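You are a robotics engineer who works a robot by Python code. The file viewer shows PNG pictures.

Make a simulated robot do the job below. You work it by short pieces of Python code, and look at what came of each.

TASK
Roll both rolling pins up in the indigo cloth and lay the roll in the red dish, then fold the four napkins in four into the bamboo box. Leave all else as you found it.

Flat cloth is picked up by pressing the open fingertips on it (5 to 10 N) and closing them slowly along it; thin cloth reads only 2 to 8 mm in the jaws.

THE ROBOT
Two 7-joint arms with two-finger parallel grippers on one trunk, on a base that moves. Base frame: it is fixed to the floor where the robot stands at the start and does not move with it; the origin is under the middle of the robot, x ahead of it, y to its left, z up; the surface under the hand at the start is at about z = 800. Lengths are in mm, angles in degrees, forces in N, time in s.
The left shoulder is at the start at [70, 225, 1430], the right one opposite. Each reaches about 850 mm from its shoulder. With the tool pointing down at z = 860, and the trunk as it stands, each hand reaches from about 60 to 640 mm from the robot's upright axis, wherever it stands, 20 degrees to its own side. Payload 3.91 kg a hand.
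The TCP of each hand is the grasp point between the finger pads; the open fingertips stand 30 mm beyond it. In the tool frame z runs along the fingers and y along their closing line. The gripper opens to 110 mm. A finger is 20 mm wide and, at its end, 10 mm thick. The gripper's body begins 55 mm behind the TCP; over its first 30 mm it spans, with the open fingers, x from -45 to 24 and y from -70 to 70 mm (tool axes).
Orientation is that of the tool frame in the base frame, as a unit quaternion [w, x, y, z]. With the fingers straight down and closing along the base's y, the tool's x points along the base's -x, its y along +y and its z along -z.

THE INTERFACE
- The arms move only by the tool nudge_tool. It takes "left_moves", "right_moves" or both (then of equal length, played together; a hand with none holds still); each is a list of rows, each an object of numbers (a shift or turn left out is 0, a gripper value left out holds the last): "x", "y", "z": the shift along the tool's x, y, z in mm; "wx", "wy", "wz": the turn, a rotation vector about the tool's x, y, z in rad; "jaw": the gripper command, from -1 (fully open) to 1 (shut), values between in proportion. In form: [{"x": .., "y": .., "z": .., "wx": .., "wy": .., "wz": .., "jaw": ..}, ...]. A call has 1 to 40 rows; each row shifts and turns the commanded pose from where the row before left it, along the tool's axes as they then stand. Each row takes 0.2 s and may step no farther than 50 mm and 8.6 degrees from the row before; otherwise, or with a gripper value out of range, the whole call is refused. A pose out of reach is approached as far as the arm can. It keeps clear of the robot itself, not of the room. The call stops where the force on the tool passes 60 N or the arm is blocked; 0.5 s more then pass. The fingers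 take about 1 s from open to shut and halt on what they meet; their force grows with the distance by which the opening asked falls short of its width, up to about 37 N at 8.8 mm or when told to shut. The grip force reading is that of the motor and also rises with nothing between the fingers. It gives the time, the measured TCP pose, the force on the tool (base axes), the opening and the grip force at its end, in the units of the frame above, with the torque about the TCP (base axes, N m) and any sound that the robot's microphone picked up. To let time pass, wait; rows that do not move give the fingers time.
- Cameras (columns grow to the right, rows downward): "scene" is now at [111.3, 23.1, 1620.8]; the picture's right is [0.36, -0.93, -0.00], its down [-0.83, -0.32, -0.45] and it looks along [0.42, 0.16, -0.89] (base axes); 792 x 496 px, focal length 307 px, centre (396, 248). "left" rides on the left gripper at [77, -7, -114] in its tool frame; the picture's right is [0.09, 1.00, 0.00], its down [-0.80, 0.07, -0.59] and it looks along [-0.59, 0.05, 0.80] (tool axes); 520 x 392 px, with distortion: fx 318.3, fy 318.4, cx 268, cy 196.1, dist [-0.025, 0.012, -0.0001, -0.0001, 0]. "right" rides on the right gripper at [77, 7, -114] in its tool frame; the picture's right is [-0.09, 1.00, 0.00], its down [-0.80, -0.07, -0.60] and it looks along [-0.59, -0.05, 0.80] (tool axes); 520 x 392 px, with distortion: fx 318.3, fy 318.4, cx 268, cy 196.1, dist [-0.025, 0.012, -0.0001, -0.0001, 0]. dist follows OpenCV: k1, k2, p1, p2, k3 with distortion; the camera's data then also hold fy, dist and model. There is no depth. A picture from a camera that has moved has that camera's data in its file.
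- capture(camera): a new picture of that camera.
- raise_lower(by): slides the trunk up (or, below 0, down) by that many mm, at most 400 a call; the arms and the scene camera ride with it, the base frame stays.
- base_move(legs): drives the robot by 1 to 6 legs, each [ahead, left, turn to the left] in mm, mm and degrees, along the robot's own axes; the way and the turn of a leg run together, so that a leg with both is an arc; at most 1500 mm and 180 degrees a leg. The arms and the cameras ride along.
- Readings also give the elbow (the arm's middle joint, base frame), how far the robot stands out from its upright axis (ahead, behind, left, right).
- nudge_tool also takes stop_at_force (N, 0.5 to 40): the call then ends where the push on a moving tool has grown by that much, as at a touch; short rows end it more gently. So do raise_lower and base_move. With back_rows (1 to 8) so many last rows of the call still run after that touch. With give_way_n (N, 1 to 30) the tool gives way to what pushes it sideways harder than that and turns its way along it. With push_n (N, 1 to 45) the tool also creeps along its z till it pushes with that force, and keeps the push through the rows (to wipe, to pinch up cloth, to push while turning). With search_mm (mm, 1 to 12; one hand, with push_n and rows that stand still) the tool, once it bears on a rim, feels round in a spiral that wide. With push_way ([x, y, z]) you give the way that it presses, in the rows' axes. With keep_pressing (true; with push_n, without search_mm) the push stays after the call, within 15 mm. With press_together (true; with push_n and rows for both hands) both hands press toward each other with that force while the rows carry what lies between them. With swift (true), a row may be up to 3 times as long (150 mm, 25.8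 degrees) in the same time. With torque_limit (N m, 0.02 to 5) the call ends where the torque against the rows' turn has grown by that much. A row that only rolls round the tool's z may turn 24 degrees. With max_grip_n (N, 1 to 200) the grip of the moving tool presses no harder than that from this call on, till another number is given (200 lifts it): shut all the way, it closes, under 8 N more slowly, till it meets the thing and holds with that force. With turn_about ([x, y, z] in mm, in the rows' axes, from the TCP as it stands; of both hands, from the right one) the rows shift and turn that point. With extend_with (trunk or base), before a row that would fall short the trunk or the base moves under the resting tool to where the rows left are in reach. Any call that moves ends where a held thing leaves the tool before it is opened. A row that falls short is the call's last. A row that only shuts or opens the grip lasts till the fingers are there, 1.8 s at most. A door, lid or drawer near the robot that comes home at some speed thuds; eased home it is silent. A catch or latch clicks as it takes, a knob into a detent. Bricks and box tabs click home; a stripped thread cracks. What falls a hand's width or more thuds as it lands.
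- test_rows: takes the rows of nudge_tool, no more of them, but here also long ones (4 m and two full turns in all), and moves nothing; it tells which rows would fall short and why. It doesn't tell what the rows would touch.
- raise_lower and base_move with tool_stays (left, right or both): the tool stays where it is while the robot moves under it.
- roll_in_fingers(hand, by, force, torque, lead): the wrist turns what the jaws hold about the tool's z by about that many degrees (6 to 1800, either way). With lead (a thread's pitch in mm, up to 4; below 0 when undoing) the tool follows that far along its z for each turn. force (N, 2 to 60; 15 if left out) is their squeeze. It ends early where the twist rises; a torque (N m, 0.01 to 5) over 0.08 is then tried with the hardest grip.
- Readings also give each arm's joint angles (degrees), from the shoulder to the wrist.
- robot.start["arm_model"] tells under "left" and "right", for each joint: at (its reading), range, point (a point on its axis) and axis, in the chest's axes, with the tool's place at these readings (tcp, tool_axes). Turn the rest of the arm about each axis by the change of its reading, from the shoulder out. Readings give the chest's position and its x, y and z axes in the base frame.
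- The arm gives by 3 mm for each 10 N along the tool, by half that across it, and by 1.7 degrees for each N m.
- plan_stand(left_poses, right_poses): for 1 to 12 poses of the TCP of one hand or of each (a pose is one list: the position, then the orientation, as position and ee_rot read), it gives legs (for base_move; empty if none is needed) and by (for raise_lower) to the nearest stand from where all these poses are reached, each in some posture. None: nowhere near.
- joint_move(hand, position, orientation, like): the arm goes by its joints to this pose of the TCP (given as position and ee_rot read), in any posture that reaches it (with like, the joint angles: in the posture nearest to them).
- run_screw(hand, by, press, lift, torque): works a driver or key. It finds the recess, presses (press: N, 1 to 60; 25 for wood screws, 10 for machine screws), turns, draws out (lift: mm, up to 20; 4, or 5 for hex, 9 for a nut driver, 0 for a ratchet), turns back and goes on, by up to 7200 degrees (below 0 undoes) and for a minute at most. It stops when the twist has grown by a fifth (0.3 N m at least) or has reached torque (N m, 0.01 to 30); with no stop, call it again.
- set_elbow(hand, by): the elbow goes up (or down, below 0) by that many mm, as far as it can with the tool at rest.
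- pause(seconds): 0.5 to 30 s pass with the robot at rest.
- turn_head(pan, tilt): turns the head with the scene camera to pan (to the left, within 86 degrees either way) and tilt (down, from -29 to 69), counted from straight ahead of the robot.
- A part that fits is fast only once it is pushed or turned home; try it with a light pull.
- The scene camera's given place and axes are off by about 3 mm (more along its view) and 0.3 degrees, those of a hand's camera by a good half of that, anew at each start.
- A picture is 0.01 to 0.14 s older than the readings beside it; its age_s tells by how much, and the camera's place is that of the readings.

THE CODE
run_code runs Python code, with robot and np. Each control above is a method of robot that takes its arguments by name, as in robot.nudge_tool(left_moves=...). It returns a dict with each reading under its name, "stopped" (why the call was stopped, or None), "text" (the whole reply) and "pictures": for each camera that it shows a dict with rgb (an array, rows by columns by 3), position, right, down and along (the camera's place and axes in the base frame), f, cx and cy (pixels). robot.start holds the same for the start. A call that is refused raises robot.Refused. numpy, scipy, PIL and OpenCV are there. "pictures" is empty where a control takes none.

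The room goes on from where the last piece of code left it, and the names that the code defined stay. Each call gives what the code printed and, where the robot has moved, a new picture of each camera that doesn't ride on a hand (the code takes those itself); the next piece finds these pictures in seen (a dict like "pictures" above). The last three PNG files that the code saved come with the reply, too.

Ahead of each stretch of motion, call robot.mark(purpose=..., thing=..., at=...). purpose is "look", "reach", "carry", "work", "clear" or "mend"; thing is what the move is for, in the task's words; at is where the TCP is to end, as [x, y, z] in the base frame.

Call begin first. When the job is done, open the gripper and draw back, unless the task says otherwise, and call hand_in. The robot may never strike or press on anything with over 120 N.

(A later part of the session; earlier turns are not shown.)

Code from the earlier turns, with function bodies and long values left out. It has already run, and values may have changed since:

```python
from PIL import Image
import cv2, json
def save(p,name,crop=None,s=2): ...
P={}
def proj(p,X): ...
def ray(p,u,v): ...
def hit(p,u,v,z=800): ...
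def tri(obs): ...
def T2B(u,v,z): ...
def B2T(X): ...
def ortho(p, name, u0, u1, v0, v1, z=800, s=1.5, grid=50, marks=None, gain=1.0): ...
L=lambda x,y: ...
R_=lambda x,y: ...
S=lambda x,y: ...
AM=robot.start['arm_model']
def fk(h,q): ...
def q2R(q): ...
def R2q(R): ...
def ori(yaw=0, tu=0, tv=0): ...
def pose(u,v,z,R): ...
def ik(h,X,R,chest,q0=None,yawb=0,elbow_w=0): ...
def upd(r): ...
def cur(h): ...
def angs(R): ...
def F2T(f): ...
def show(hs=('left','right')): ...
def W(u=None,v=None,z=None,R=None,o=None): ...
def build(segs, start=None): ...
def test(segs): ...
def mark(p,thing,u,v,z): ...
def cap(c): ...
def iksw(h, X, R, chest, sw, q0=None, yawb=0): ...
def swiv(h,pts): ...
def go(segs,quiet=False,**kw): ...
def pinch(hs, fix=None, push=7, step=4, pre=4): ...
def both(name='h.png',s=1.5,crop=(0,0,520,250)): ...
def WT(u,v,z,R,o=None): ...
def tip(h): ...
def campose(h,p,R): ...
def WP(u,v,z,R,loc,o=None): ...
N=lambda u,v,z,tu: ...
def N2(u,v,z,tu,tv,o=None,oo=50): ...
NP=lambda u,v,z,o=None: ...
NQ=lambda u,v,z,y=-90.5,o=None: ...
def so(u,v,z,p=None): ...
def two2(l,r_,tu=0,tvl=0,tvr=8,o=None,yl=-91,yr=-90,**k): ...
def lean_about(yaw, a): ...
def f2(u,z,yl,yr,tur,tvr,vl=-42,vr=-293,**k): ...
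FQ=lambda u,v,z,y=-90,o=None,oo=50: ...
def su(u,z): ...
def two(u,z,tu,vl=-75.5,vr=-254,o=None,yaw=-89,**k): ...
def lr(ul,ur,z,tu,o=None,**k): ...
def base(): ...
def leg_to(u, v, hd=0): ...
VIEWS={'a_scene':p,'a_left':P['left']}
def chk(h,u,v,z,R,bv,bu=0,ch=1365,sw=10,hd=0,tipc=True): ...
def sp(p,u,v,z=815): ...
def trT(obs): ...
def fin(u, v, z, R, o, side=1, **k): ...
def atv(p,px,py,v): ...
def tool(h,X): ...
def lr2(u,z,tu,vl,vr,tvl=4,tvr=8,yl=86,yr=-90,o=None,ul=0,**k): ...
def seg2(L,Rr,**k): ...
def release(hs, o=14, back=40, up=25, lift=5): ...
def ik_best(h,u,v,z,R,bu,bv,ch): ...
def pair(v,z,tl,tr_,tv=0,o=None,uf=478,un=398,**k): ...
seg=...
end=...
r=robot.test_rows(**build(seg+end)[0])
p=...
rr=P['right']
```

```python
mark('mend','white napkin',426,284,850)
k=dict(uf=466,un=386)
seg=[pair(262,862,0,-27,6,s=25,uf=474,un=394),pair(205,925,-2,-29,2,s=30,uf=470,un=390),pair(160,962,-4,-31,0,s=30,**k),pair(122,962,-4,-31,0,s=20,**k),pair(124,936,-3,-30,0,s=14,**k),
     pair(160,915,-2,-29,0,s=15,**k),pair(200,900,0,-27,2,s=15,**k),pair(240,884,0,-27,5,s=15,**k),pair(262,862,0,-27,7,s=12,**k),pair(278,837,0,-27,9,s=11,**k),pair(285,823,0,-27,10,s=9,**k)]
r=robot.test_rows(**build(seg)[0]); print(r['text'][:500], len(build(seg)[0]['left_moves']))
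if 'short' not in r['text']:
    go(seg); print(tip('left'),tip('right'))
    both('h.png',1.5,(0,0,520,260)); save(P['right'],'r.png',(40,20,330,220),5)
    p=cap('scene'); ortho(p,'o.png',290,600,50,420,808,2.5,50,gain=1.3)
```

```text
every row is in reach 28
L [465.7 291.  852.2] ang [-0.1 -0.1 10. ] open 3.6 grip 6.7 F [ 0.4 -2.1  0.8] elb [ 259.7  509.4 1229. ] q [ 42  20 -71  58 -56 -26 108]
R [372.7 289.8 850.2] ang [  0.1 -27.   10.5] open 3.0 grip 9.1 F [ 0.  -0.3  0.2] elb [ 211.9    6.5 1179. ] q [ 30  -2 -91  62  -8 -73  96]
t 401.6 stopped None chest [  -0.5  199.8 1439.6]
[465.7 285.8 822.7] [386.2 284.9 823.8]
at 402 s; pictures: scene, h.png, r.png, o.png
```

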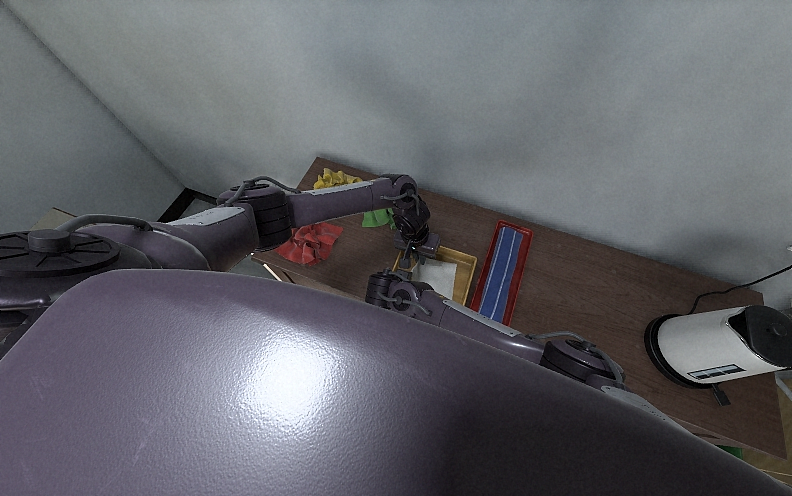

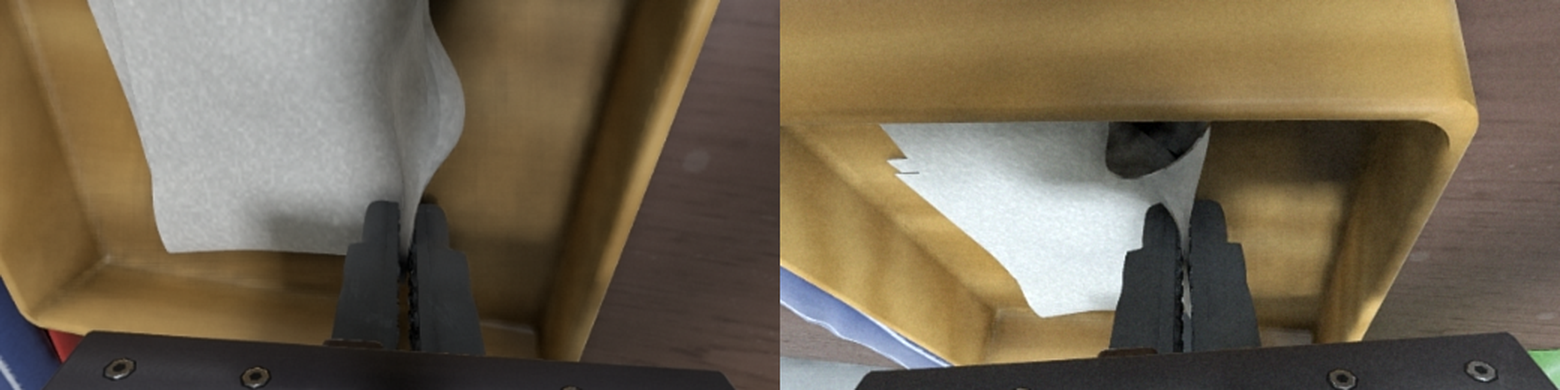

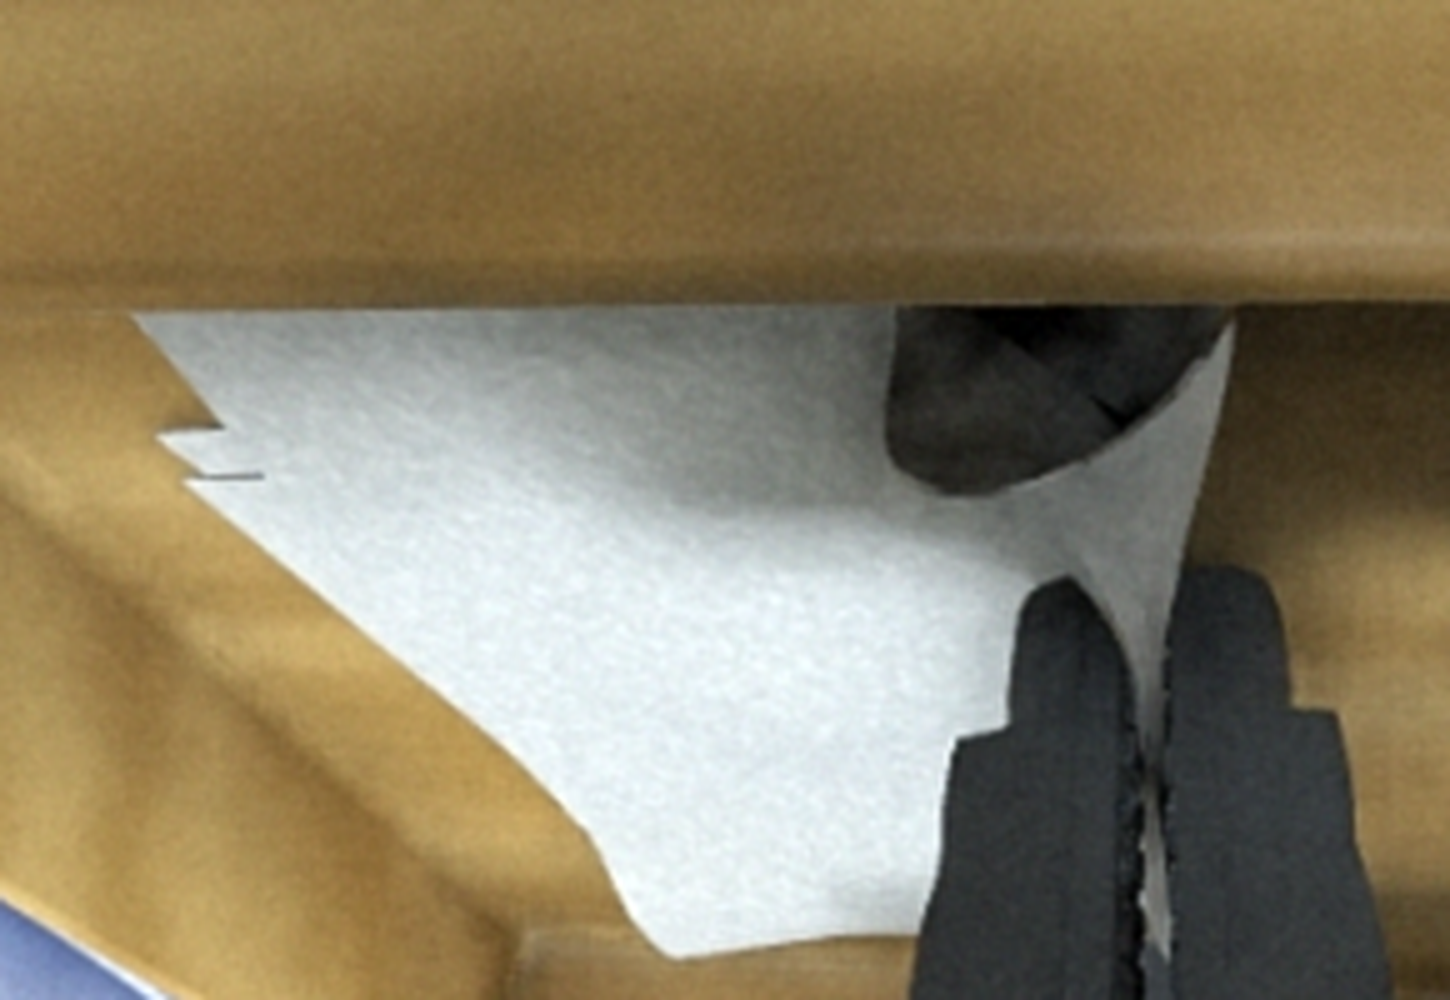

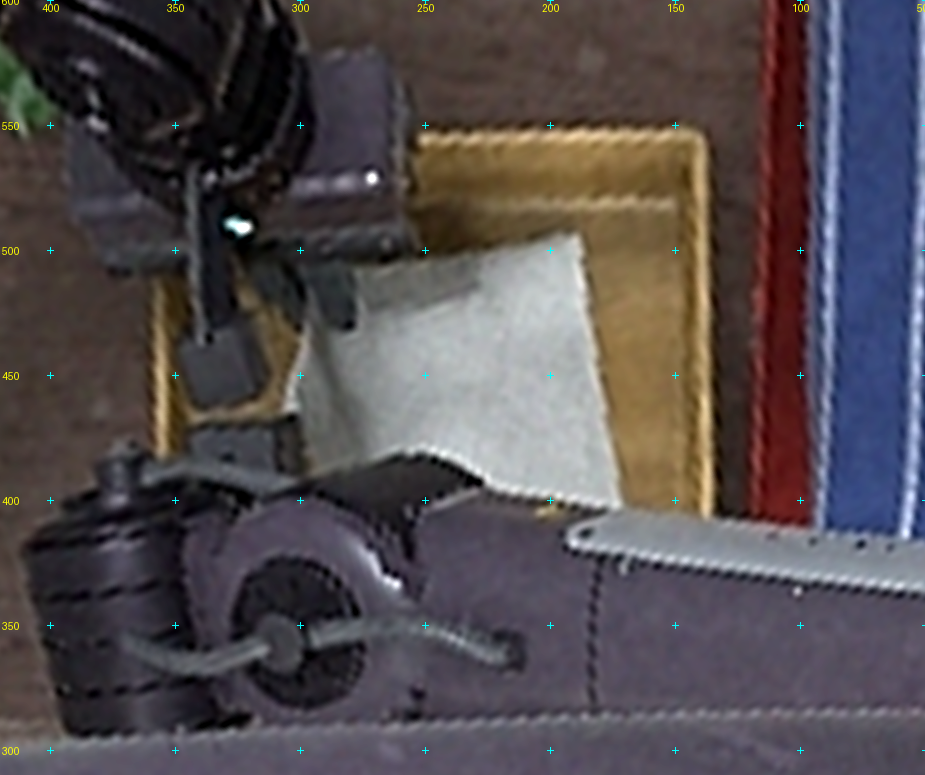

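```python
mark('clear','white napkin',426,305,920)
k=dict(uf=466,un=386)
end=[pair(285,823,0,-27,10,18,n=3,**k),pair(299,836,0,-27,10,18,n=2,**k),pair(309,862,0,-27,8,18,n=2,**k),
     dict(left=WT(466,315,895,ori(0,-3,4),30),right=WT(388,290,896,ori(0,-25,2),30),n=2)]
r=robot.test_rows(**build(end)[0]); print(r['text'][:300])
if 'short' not in r['text']:
    go(end)
    both('h.png',1.5,(0,0,520,260))
    a=ortho(P['left'],None,320,540,120,370,810,3,20); b=ortho(P['right'],None,320,540,120,370,810,3,20)
    im=Image.new('RGB',(a.width*2,a.height));im.paste(a,(0,0));im.paste(b,(a.width,0));im.save('o.png')
```

```text
every row is in reach
L [465.2 317.6 925. ] ang [ 0.1 -2.9  4.4] open 29.7 grip 0.0 F [ 1.2 -1.8 -0.2] elb [ 257.2  549.4 1248. ] q [ 44  28 -68  76 -69 -35 120]
R [375.1 291.7 923.2] ang [ -0.1 -25.    2.3] open 30.0 grip 0.1 F [-0.4 -2.1 -0.3] elb [ 204.7  -43.  1174. ] q [ 27   7 -80  82 -13 -78  93]
t 404.1 stopped None chest [  -0.1  200.2 1439.5]
at 404 s; pictures: scene, h.png, o.png
```

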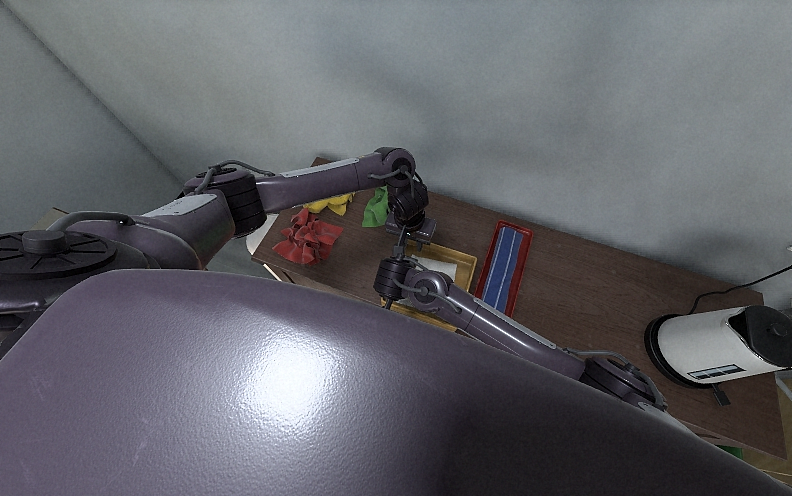

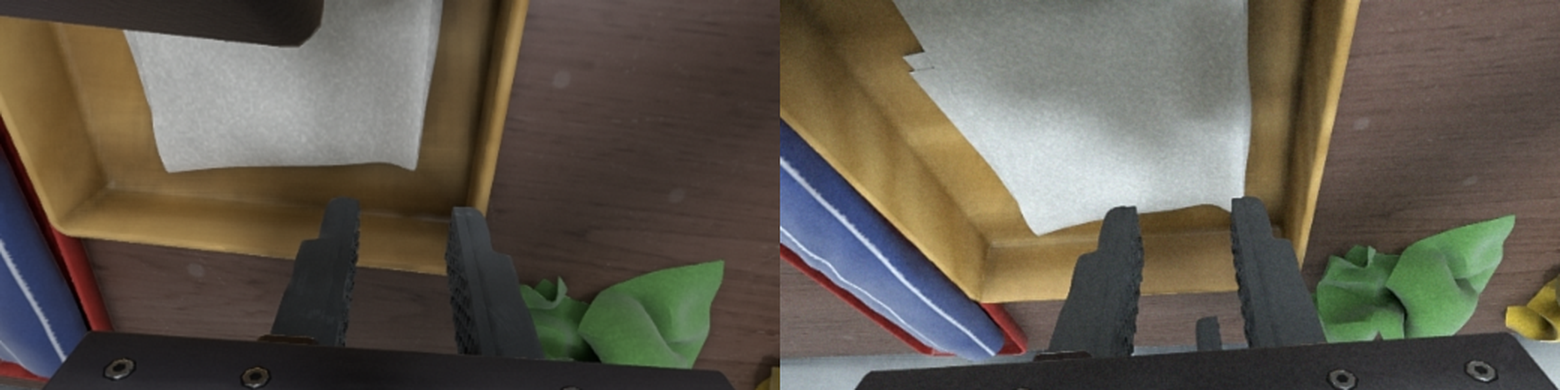

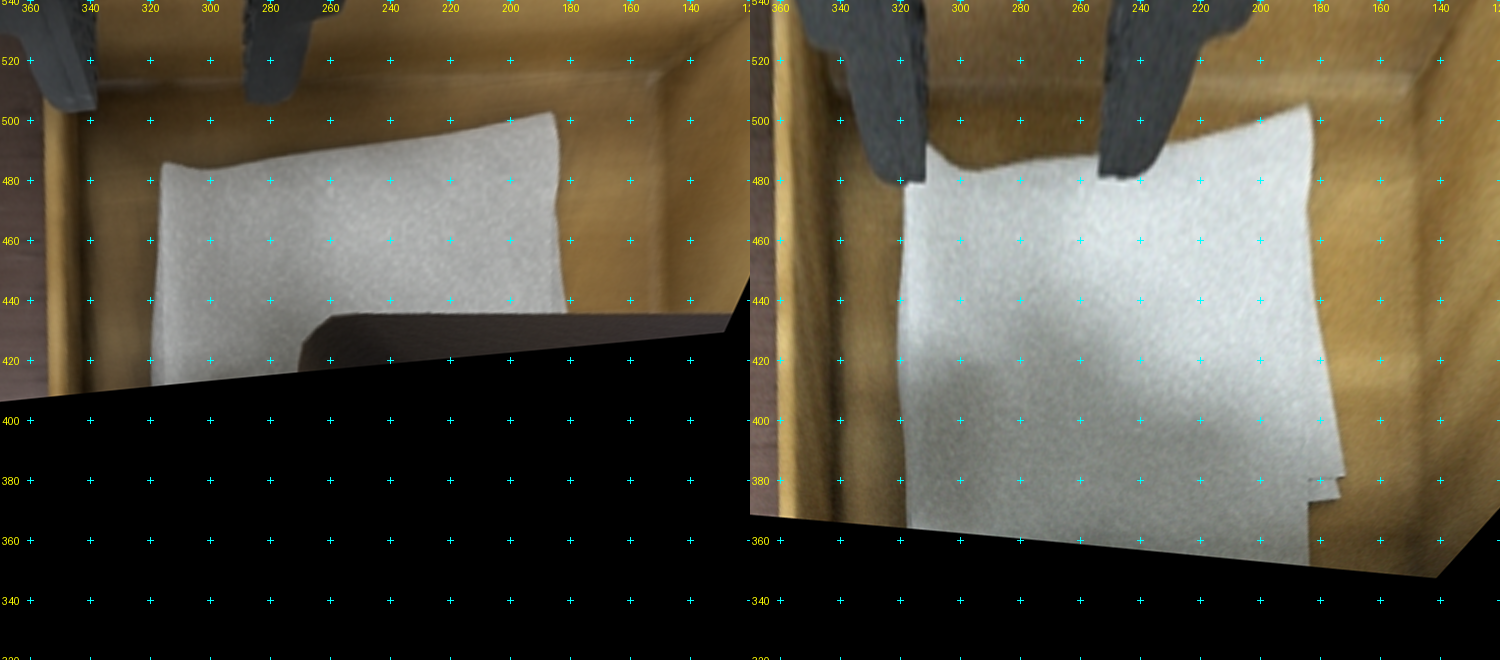

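```python
mark('reach','red napkin, left near corner',370,695,900)
b=base(); du,dv=-45-b[0],550-b[1]
seg=[dict(left=WT(372-du,690-dv,885,ori(70,-14,0),0),right=WT(400-du,470-dv,900,ori(-5,-22,0),34),s=32,ramp=True)]
r=robot.test_rows(**build(seg)[0]); print(r['text'][:300])
if 'short' not in r['text']:
    go(seg)
    p=cap('scene'); ortho(p,'o0.png',290,600,50,420,810,2.5,50,gain=1.3)
    r=upd(robot.base_move(legs=[leg_to(-45,550,0)])); print(r['stopped']); show(); print(base(),tip('left'),tip('right'))
    VIEWS['g_left']=cap('left');VIEWS['g_right']=cap('right');VIEWS['g_scene']=cap('scene')
    save(P['left'],'l.png',(0,0,520,250),3); save(P['right'],'r.png',(0,0,520,250),3)
```

```text
every row is in reach
L [402.8 336.2 914.8] ang [ 69.8 -14.   -0.4] open 0.0 grip 29.1 F [ 1.7 -0.4  0.8] elb [ 131.7  575.2 1189. ] q [ 12  33 -44  97 -50 -62 166]
R [427.7 117.9 928.6] ang [ -5.1 -22.3   0.2] open 33.0 grip 0.0 F [-0.3 -0.2 -0.5] elb [ 149.8 -160.6 1184. ] q [ 16  30 -55  97 -28 -66  91]
t 407.1 stopped None chest [  -1.3  198.5 1439.5]
None
L [366.2 685.9 915. ] ang [ 69.4 -14.   -0.4] open 0.0 grip 28.6 F [ 1.4  0.2 -0.2] elb [  96.8  927.6 1189. ] q [ 12  33 -44  97 -50 -62 166]
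R [389.4 466.7 928.4] ang [ -5.5 -22.2   0.2] open 33.0 grip 0.1 F [ 0.2 -0.5 -0.6] elb [ 109.8  191.6 1184.9] q [ 16  30 -55  97 -28 -66  91]
t 409.7 stopped None chest [ -38.8  549.8 1439.5]
(np.float64(-42.24515275018948), np.float64(554.2420022599453), np.float64(-0.3000000000000025)) [373.5 686.1 885.9] [400.8 466.5 900.6]
at 410 s; pictures: scene, o0.png, l.png, r.png
```

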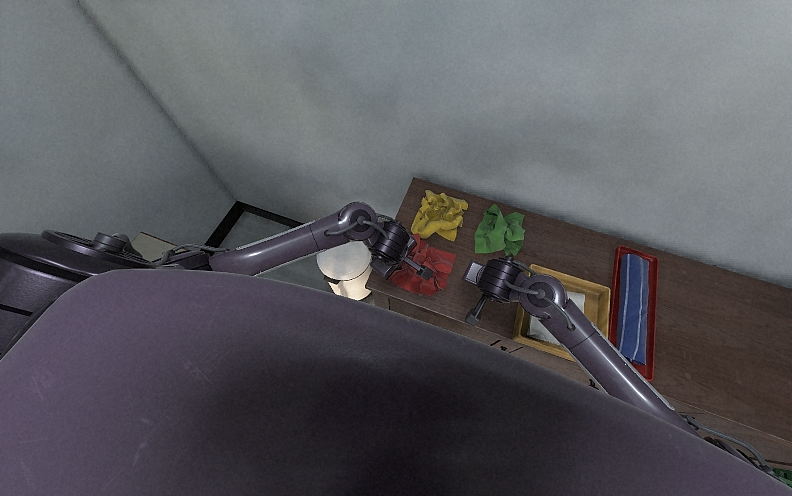

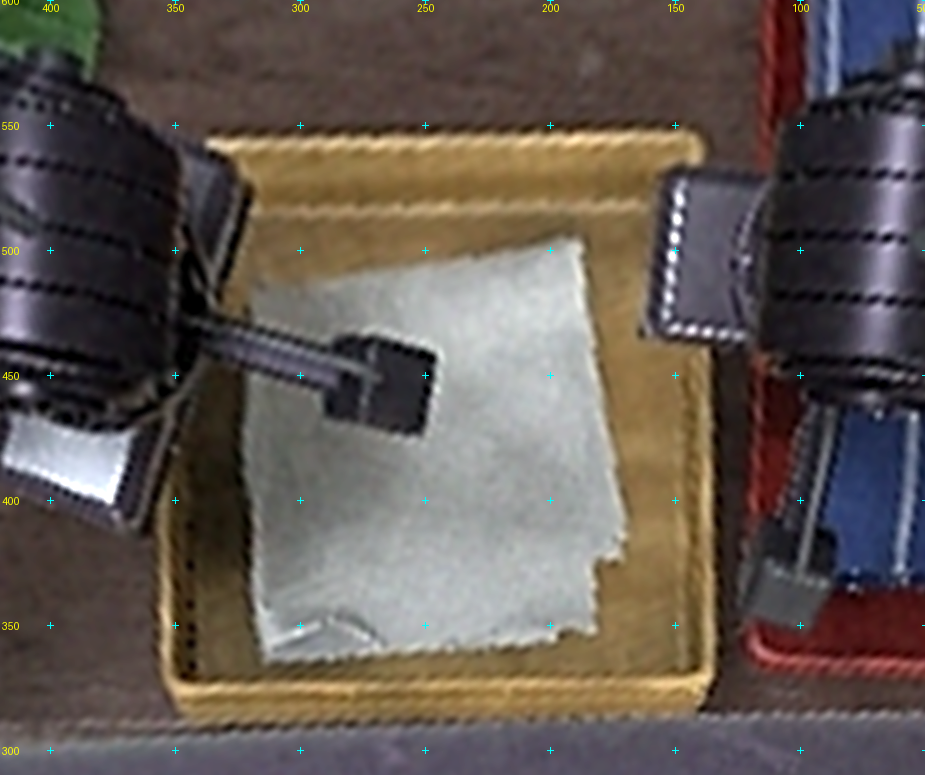

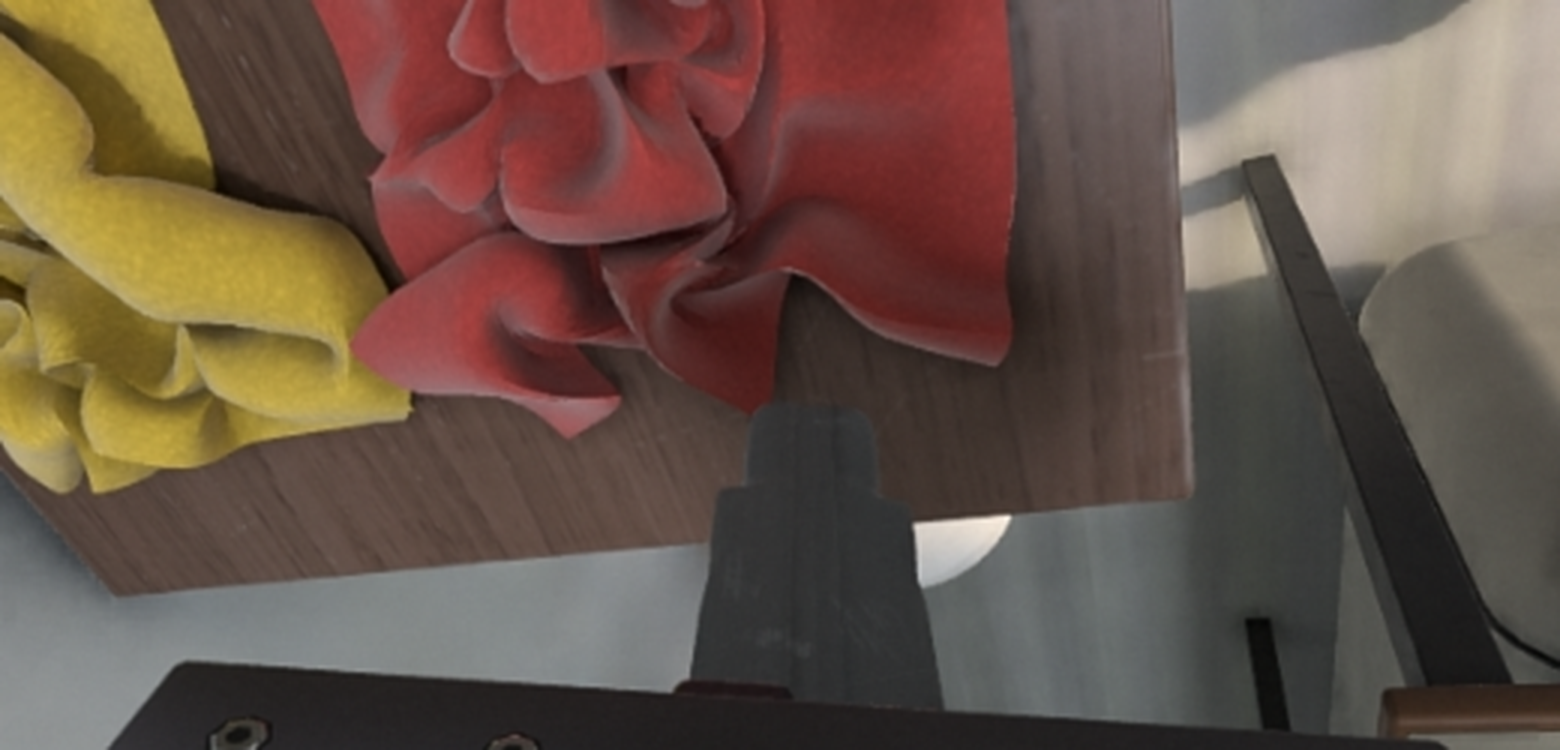

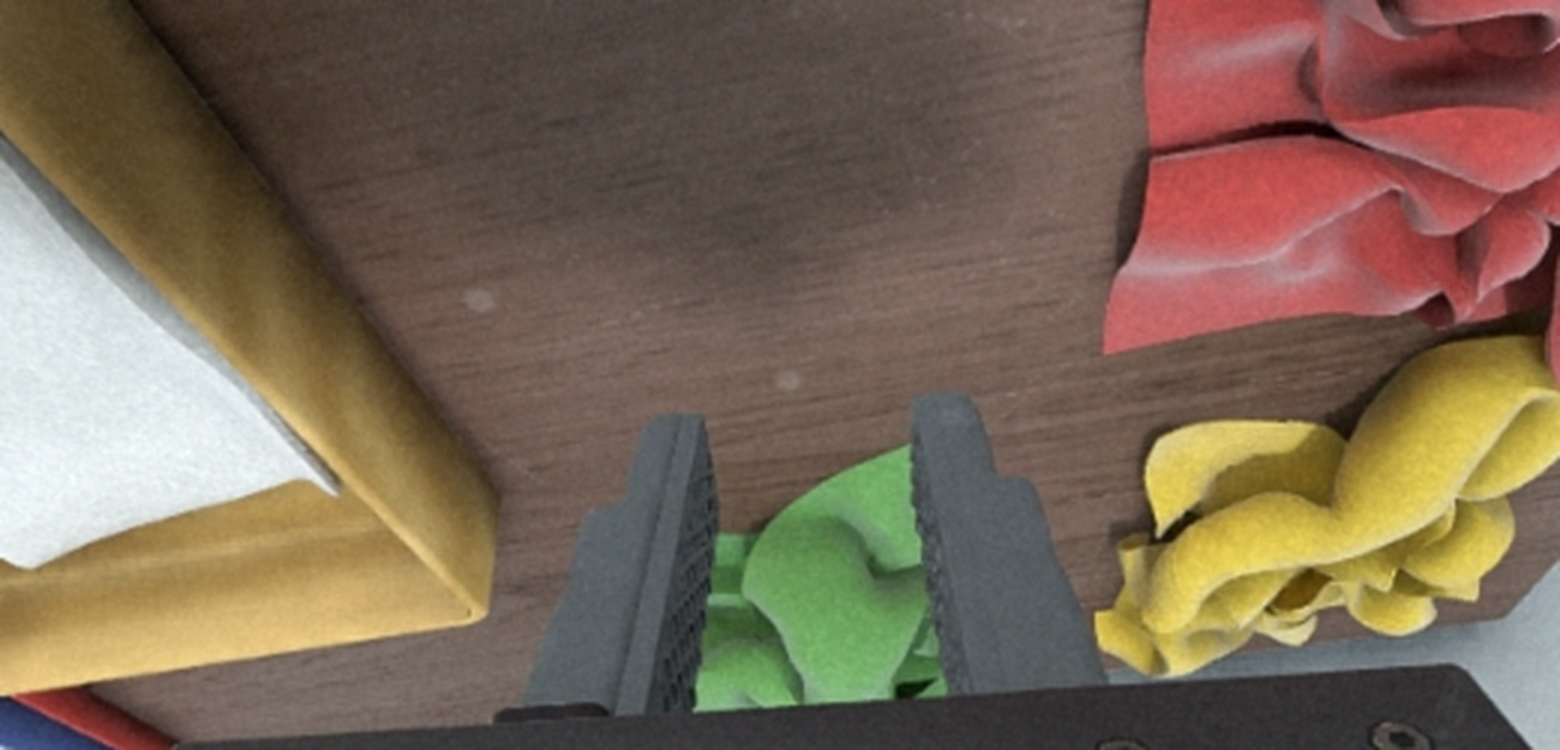

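```python
def enh(p,crop,s,ch=None,g=1.6):
    a=p['rgb'][crop[1]:crop[3],crop[0]:crop[2]].astype(np.float32)
    a=cv2.resize(a,None,fx=s,fy=s,interpolation=cv2.INTER_CUBIC)
    a=a+0.8*(a-cv2.GaussianBlur(a,(0,0),s*2.0))
    return Image.fromarray(np.clip(a*g,0,255).astype(np.uint8))
enh(VIEWS['g_left'],(100,0,370,160),5.5,g=1.4).save('a.png')
enh(VIEWS['c_left'],(30,0,320,180),5.2,g=1.5).save('b.png')
enh(VIEWS['d_left'],(160,0,430,205),5.2,g=1.5).save('c.png')
```

```text
at 410 s; pictures: a.png, b.png, c.png
```

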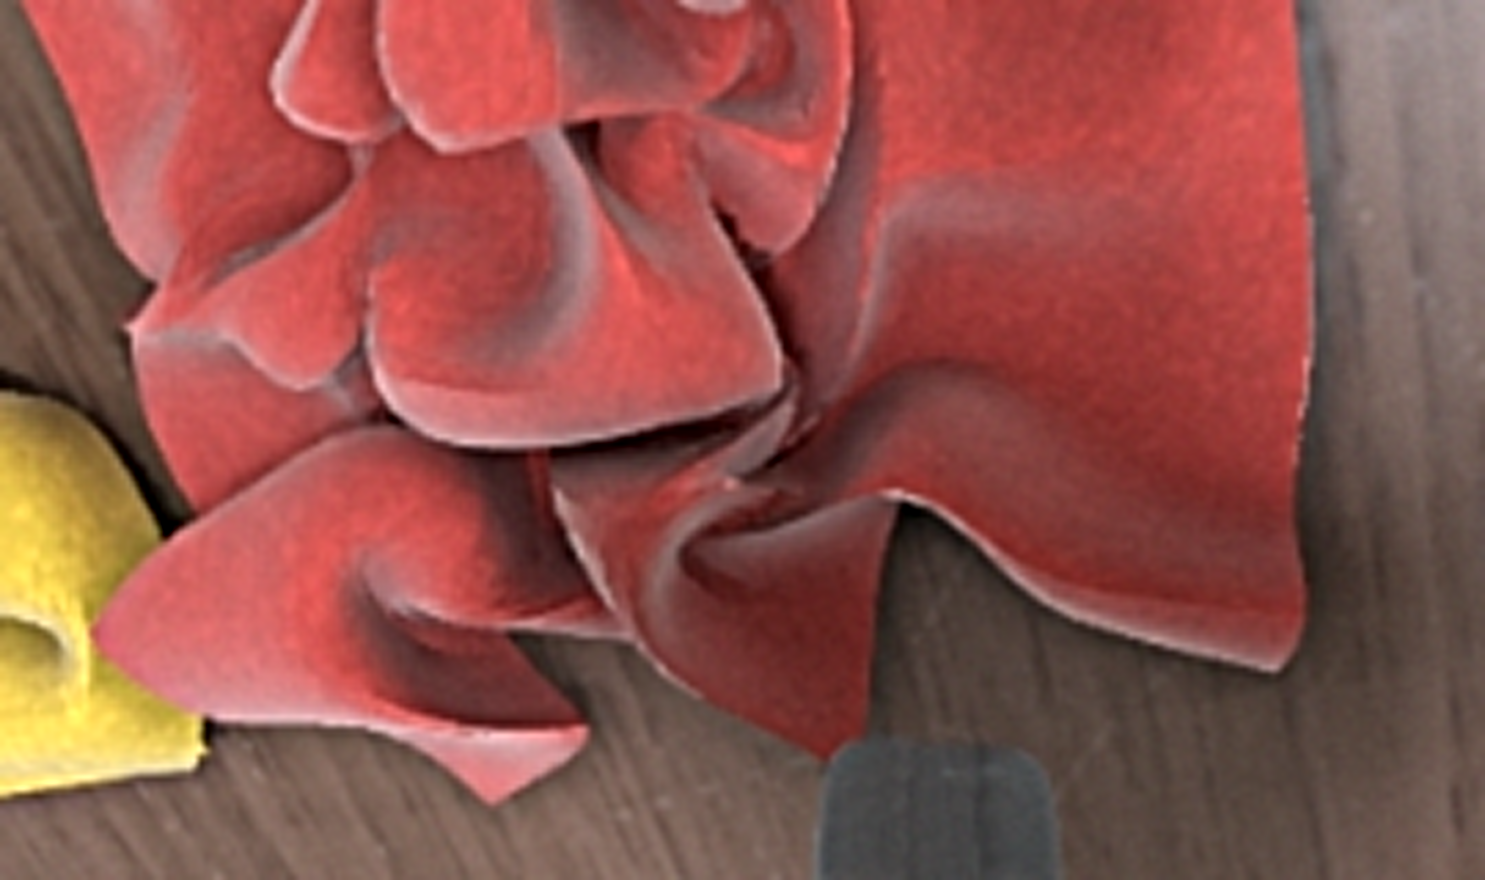

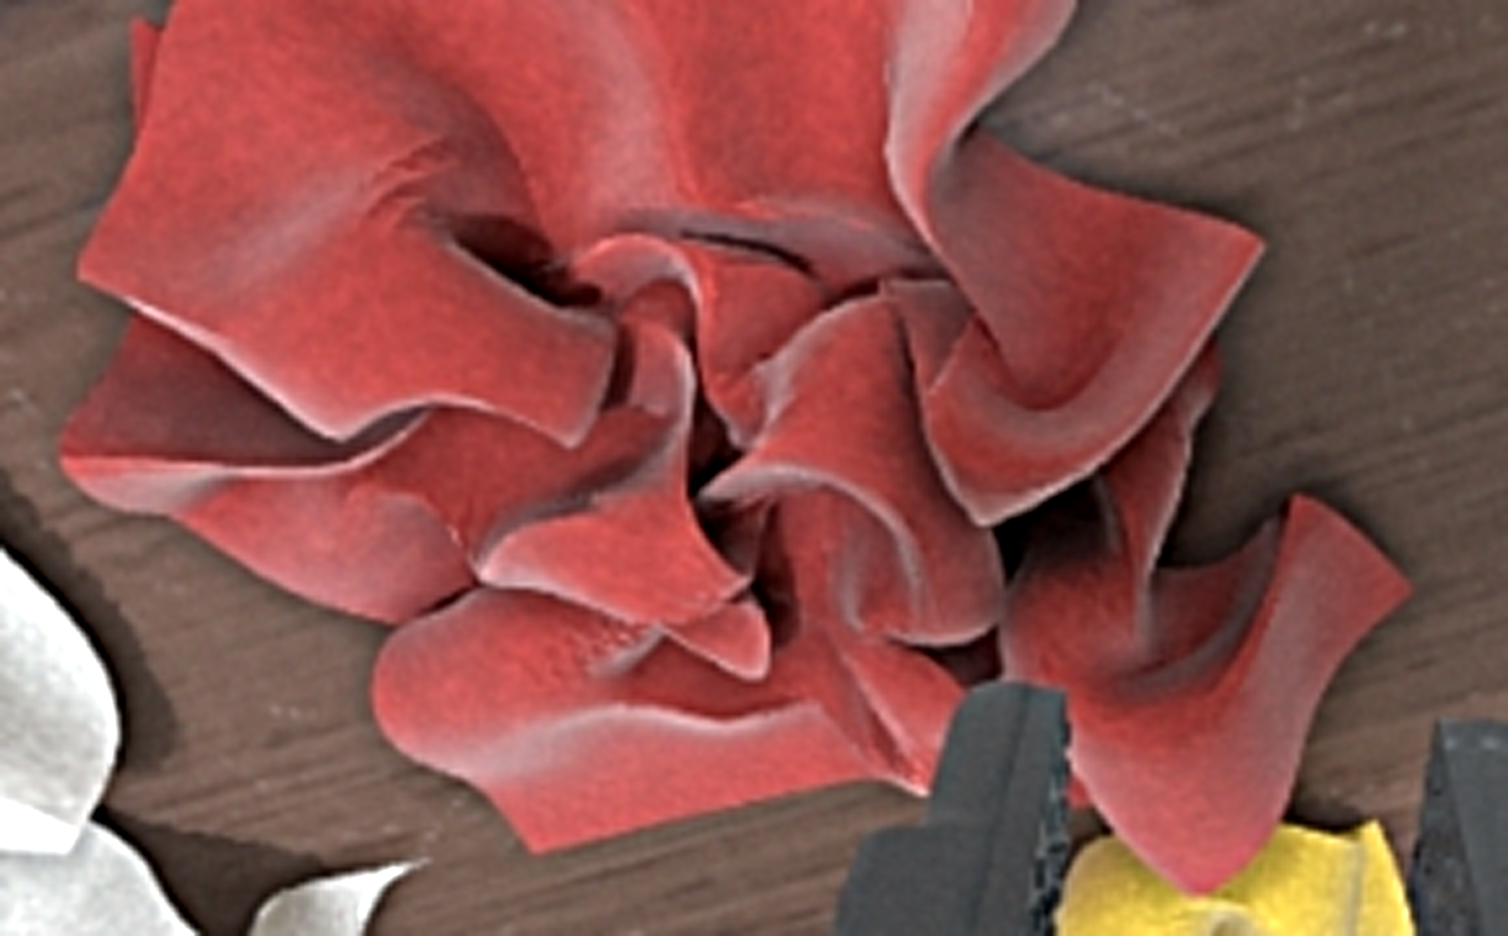

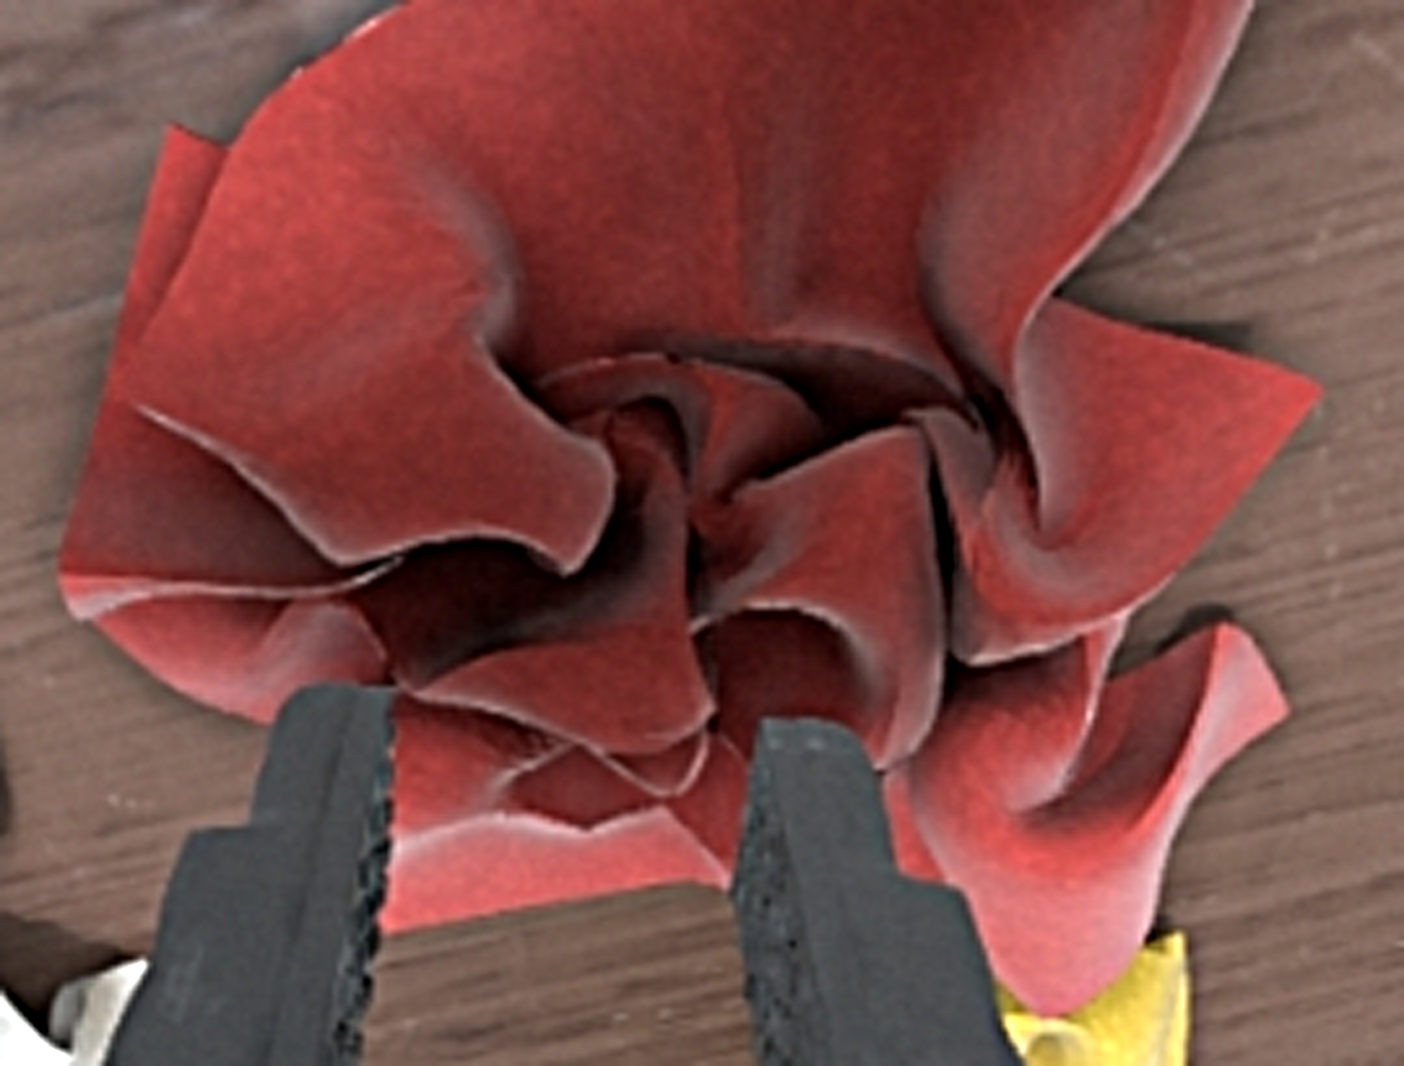

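```python
g=VIEWS['g_left'];c=VIEWS['c_scene'];cl=VIEWS['c_left'];dl=VIEWS['d_left']
def pa(x,y): return (g,100+x/5.5,y/5.5)
def pb(x,y): return (cl,30+x/5.2,y/5.2)
def pc(x,y): return (dl,160+x/5.2,y/5.2)
print('A',trT([pa(1280,672),sp(c,355,713)]))
print('notch',trT([pa(893,493),pc(1052,297)]))
print('T',trT([pb(1264,243),pc(1323,388)]))
print('R4',trT([pa(495,805),pb(1410,585),pc(1288,712)]))
print('R3',trT([pb(135,20),pc(172,125)]))
print('lobe',trT([pb(80,272),pc(135,405)]))
print('R1',trT([pb(535,853),(VIEWS['g_right'],1105/3,353/3)]))
ortho(g,'o.png',300,520,600,780,808,5,20,gain=1.4)
```

```text
A (array([351.8, 709.7, 819.1]), [array([-2. ,  3.2]), array([0.4, 0.9])])
notch (array([395.9, 680.4, 810.1]), [array([-0.3,  1. ]), array([-0.9, -0.4])])
T (array([409.7, 709.9, 824. ]), [array([ 0. , -0.2]), array([-0.1,  0.2])])
R4 (array([479. , 718.5, 802.8]), [array([-1.8, -0. ]), array([-0.7, -0.7]), array([ 1.2, -1.1])])
R3 (array([352.3, 581.8, 797.7]), [array([-0. , -0.1]), array([-0. ,  0.1])])
lobe (array([368.9, 573.4, 829.5]), [array([-0.,  1.]), array([ 0.2, -1. ])])
R1 (array([492.6, 549.5, 799.2]), [array([0. , 5.4]), array([ 1.1, -6. ])])
at 410 s; pictures: o.png
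```

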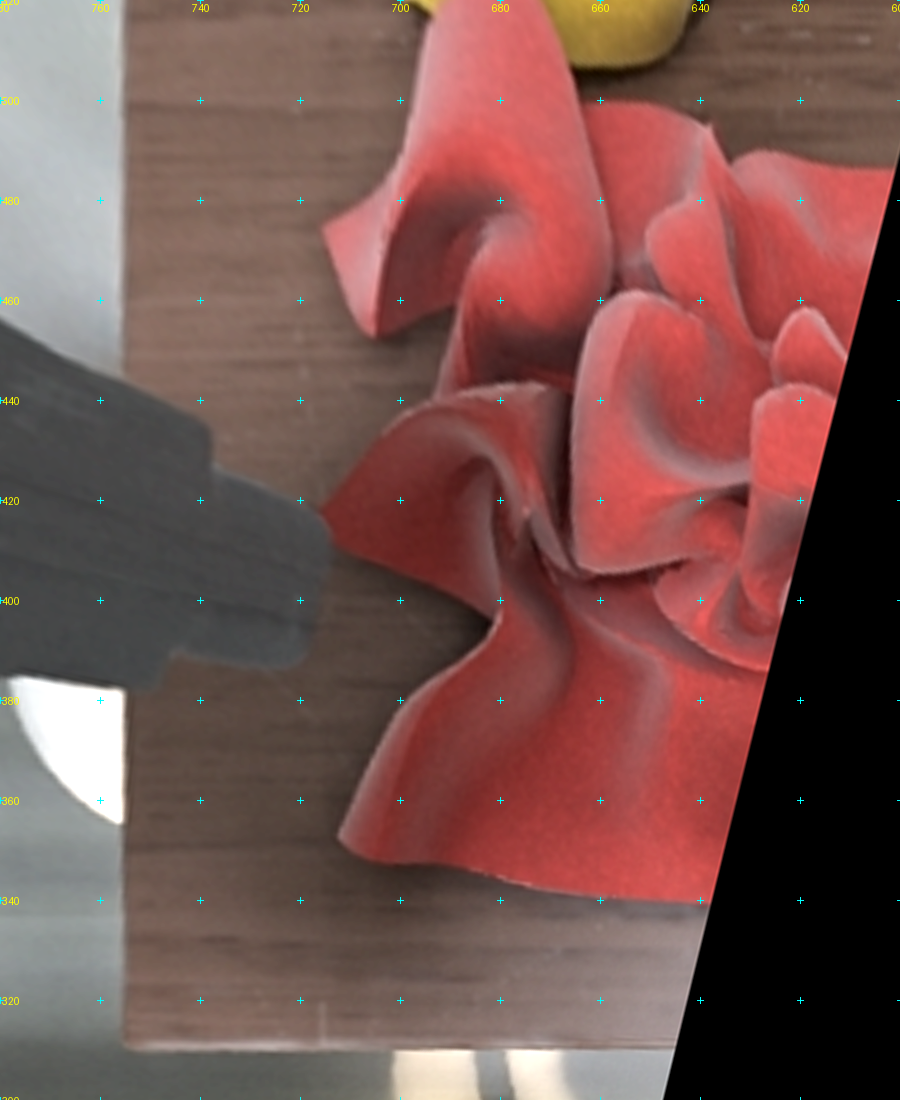

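```python
def line_tri(obsA,pB,segB):
    # point seen in A, lying on the picture line segB in view B
    p,x,y=obsA; n=np.cross(ray(pB,*segB[0]),ray(pB,*segB[1])); d=ray(p,x,y)
    t=n@(pB['position']-p['position'])/(n@d); return B2T(p['position']+t*d)
T_=np.array([409.7,709.9,824.])
e2=line_tri(pa(700,697),cl,[pb(1264,243)[1:],pb(1160,405)[1:]]); e2b=line_tri(pc(1200,545),cl,[pb(1264,243)[1:],pb(1160,405)[1:]])
e1=line_tri(pa(880,560),dl,[pc(1323,388)[1:],pc(1052,297)[1:]]); e1b=line_tri(pc(1150,325),cl,[pb(1264,243)[1:],pb(1080,185)[1:]])
print(e1,e1b,e2,e2b)
for a,b in((e1,e2),(e1b,e2b),(e1,e2b)):
    a=a-T_;b=b-T_;a/=np.linalg.norm(a);b/=np.linalg.norm(b);n=np.cross(a,b);n/=np.linalg.norm(n);d=(a+b)/np.linalg.norm(a+b)
    print(np.round(a,2),np.round(b,2),'ang',round(np.degrees(np.arccos(a@b))),'n',np.round(n*np.sign(n[2]),2),'diag',np.round(d,2))
print('arch',trT([pa(552,480),pb(985,525),pc(968,662)]))
```

```text
[398.  686.4 814.7] [393.2 687.8 828.1] [421.2 694.2 829.9] [421.3 692.6 833.2]
[-0.4 -0.8 -0.3] [ 0.6 -0.8  0.3] ang 72 n [-0.5 -0.1  0.8] diag [ 0.1 -1.  -0. ]
[-0.6 -0.8  0.1] [ 0.5 -0.8  0.4] ang 69 n [-0.2  0.3  0.9] diag [-0.1 -0.9  0.3]
[-0.4 -0.8 -0.3] [ 0.5 -0.8  0.4] ang 73 n [-0.6  0.   0.8] diag [ 0.1 -1.   0. ]
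arch (array([430.6, 663.3, 832. ]), [array([-2.9,  1. ]), array([-1. , -1.5]), array([ 0.3, -1.4])])
at 410 s; pictures: none, as the robot has not moved
```

```python
b=base()
def ik_best(h,u,v,z,R,bu,bv,ch,sws=(0,15,30,45,60,75)):
    w=WT(u,v,z,R);out=[]
    for sw in sws:
        best=None
        for q5,q7 in((0,20),(0,130),(-50,130),(50,0),(0,-80)):
            q0=np.array([15,10,-40,70,q5,-60,q7],float)
            q,e,el=iksw(h,T2B(w['u'],w['v'],w['z']),R,T2B(bu,bv,ch),sw,q0=q0,yawb=9.4)
            rg=np.array(AM[h]['range']);ok=e<1 and (q>=rg[:,0]).all() and (q<=rg[:,1]).all()
            if ok: best=(q,el);break
        if best is not None: out.append(f"sw{sw}:{best[0]}")
    print(h[0],(u,round(v-bv),z),np.round(angs(R)),out)
for o_ in((90,15,40),(90,0,40),(-90,15,40),(-90,0,40),(0,0,60)):
    ik_best('left',410,697,814,ori(*o_),b[0],b[1],1439)
for o_ in((90,12,40),(90,0,40),(-90,12,40)):
    R=ori(*o_);a=B2T(R.apply([0,0,1.]));q=np.array([410,695,813.])-a*40
    seg=[dict(left=WT(*q,R,40),s=25),dict(left=WT(410,695,813,R,40),s=20)]
    r=robot.test_rows(**build(seg)[0]); print(o_,r['text'][:330])
```

```text
l (410, 143, 814) [90. 18. 41.] ['sw0:[ 32   2  39  20 -42 -79  99]', 'sw15:[ 34   4  37  16 -45 -76 102]', 'sw30:[ 35   5  35  13 -46 -74 104]', 'sw45:[ 36   6  33  10 -46 -72 104]', 'sw60:[ 37   7  32   8 -47 -70 105]', 'sw75:[ 38   8  31   6 -47 -69 105]']
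l (410, 143, 814) [90. -0. 40.] ['sw0:[ 20   2  31  38 -65 -61 119]', 'sw15:[ 21   6  20  35 -68 -51 127]', 'sw30:[ 22  11   7  34 -70 -39 135]', 'sw45:[ 24  15  -8  34 -70 -26 143]', 'sw60:[ 26  20 -25  36 -68 -12 151]', 'sw75:[ 30  25 -44  40 -63   2 162]']
l (410, 143, 814) [-90.  18.  41.] ['sw0:[ 32   2  39  20 -42 -79 -81]', 'sw15:[ 34   4  37  16 -45 -76 -78]', 'sw30:[ 35   5  35  13 -46 -74 -76]', 'sw45:[ 36   6  33  10 -46 -72 -76]', 'sw60:[ 37   7  32   8 -47 -70 -75]', 'sw75:[ 38   8  31   6 -47 -69 -75]']
l (410, 143, 814) [-90.  -0.  40.] ['sw0:[ 20   2  31  38 -65 -61 -61]', 'sw15:[ 21   6  20  35 -68 -51 -53]', 'sw30:[ 22  11   7  34 -70 -39 -45]', 'sw45:[ 24  15  -8  34 -70 -26 -37]', 'sw60:[ 26  20 -25  36 -68 -12 -29]', 'sw75:[ 30  25 -44  40 -63   2 -18]']
l (410, 143, 814) [-0. -0. 60.] ['sw0:[ 31   5  68  11 -29 -80 -26]', 'sw15:[ 32   6  68   9 -30 -79 -25]', 'sw30:[ 32   7  67   8 -30 -78 -25]', 'sw45:[ 32   8  67   6 -30 -77 -25]', 'sw60:[ 33   9  67   5 -30 -76 -25]', 'sw75:[ 33  10  66   2 -29 -75 -26]']
(90, 12, 40) every row is in reach
(90, 0, 40) every row is in reach
(-90, 12, 40) every row is in reach
at 410 s; pictures: scene
```

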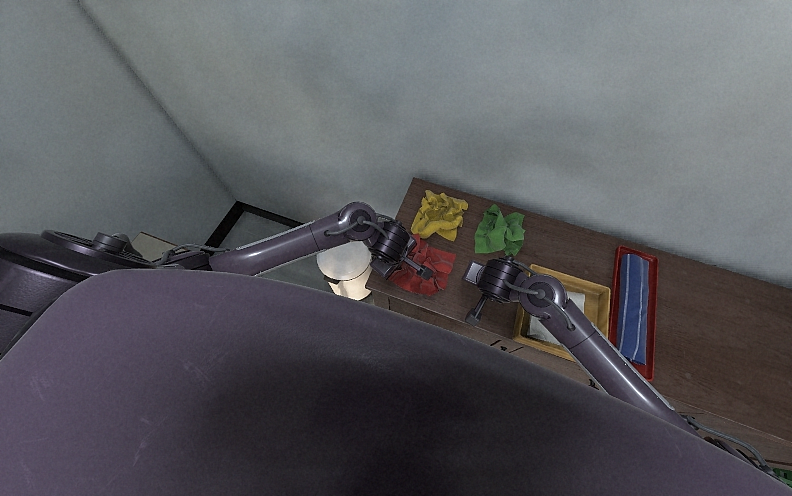

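```python
print('under layer',[np.round(B2T(hit(*pb(1217,350),z))) for z in(802,812)],[np.round(B2T(hit(*pc(1125,620),z))) for z in(802,812)])
mark('reach','red napkin, left corner',411,717,836)
for yaw in(118,108,98):
    R=ori(yaw,0,44);a=B2T(R.apply([0,0,1.]));G=np.array([411,697,816.])
    seg=[dict(left=WT(*(G-a*55),R,34),s=25,ramp=True),dict(left=WT(*(G-a*32),R,34),s=15)]
    r=robot.test_rows(**build(seg+[dict(left=WT(*G,R,34),s=15)])[0]); print(yaw,r['text'][:230])
    if 'short' not in r['text']:
        go(seg); RL=R; break
VIEWS['h_left']=cap('left'); save(P['left'],'l.png',(100,0,440,230),4)
```

```text
under layer [array([432., 699., 802.]), array([427., 700., 812.])] [array([455., 692., 802.]), array([447., 689., 812.])]
118 every row is in reach
L [411.4 741.9 860. ] ang [117.8   0.3  44.1] open 34.0 grip 0.0 F [ 0.4 -1.2  0.7] elb [ 160.5  859.3 1183. ] q [ 23  16   6  33 -78 -34 167]
t 412.4 stopped None chest [ -38.6  552.8 1439.3]
at 412 s; pictures: scene, l.png
```

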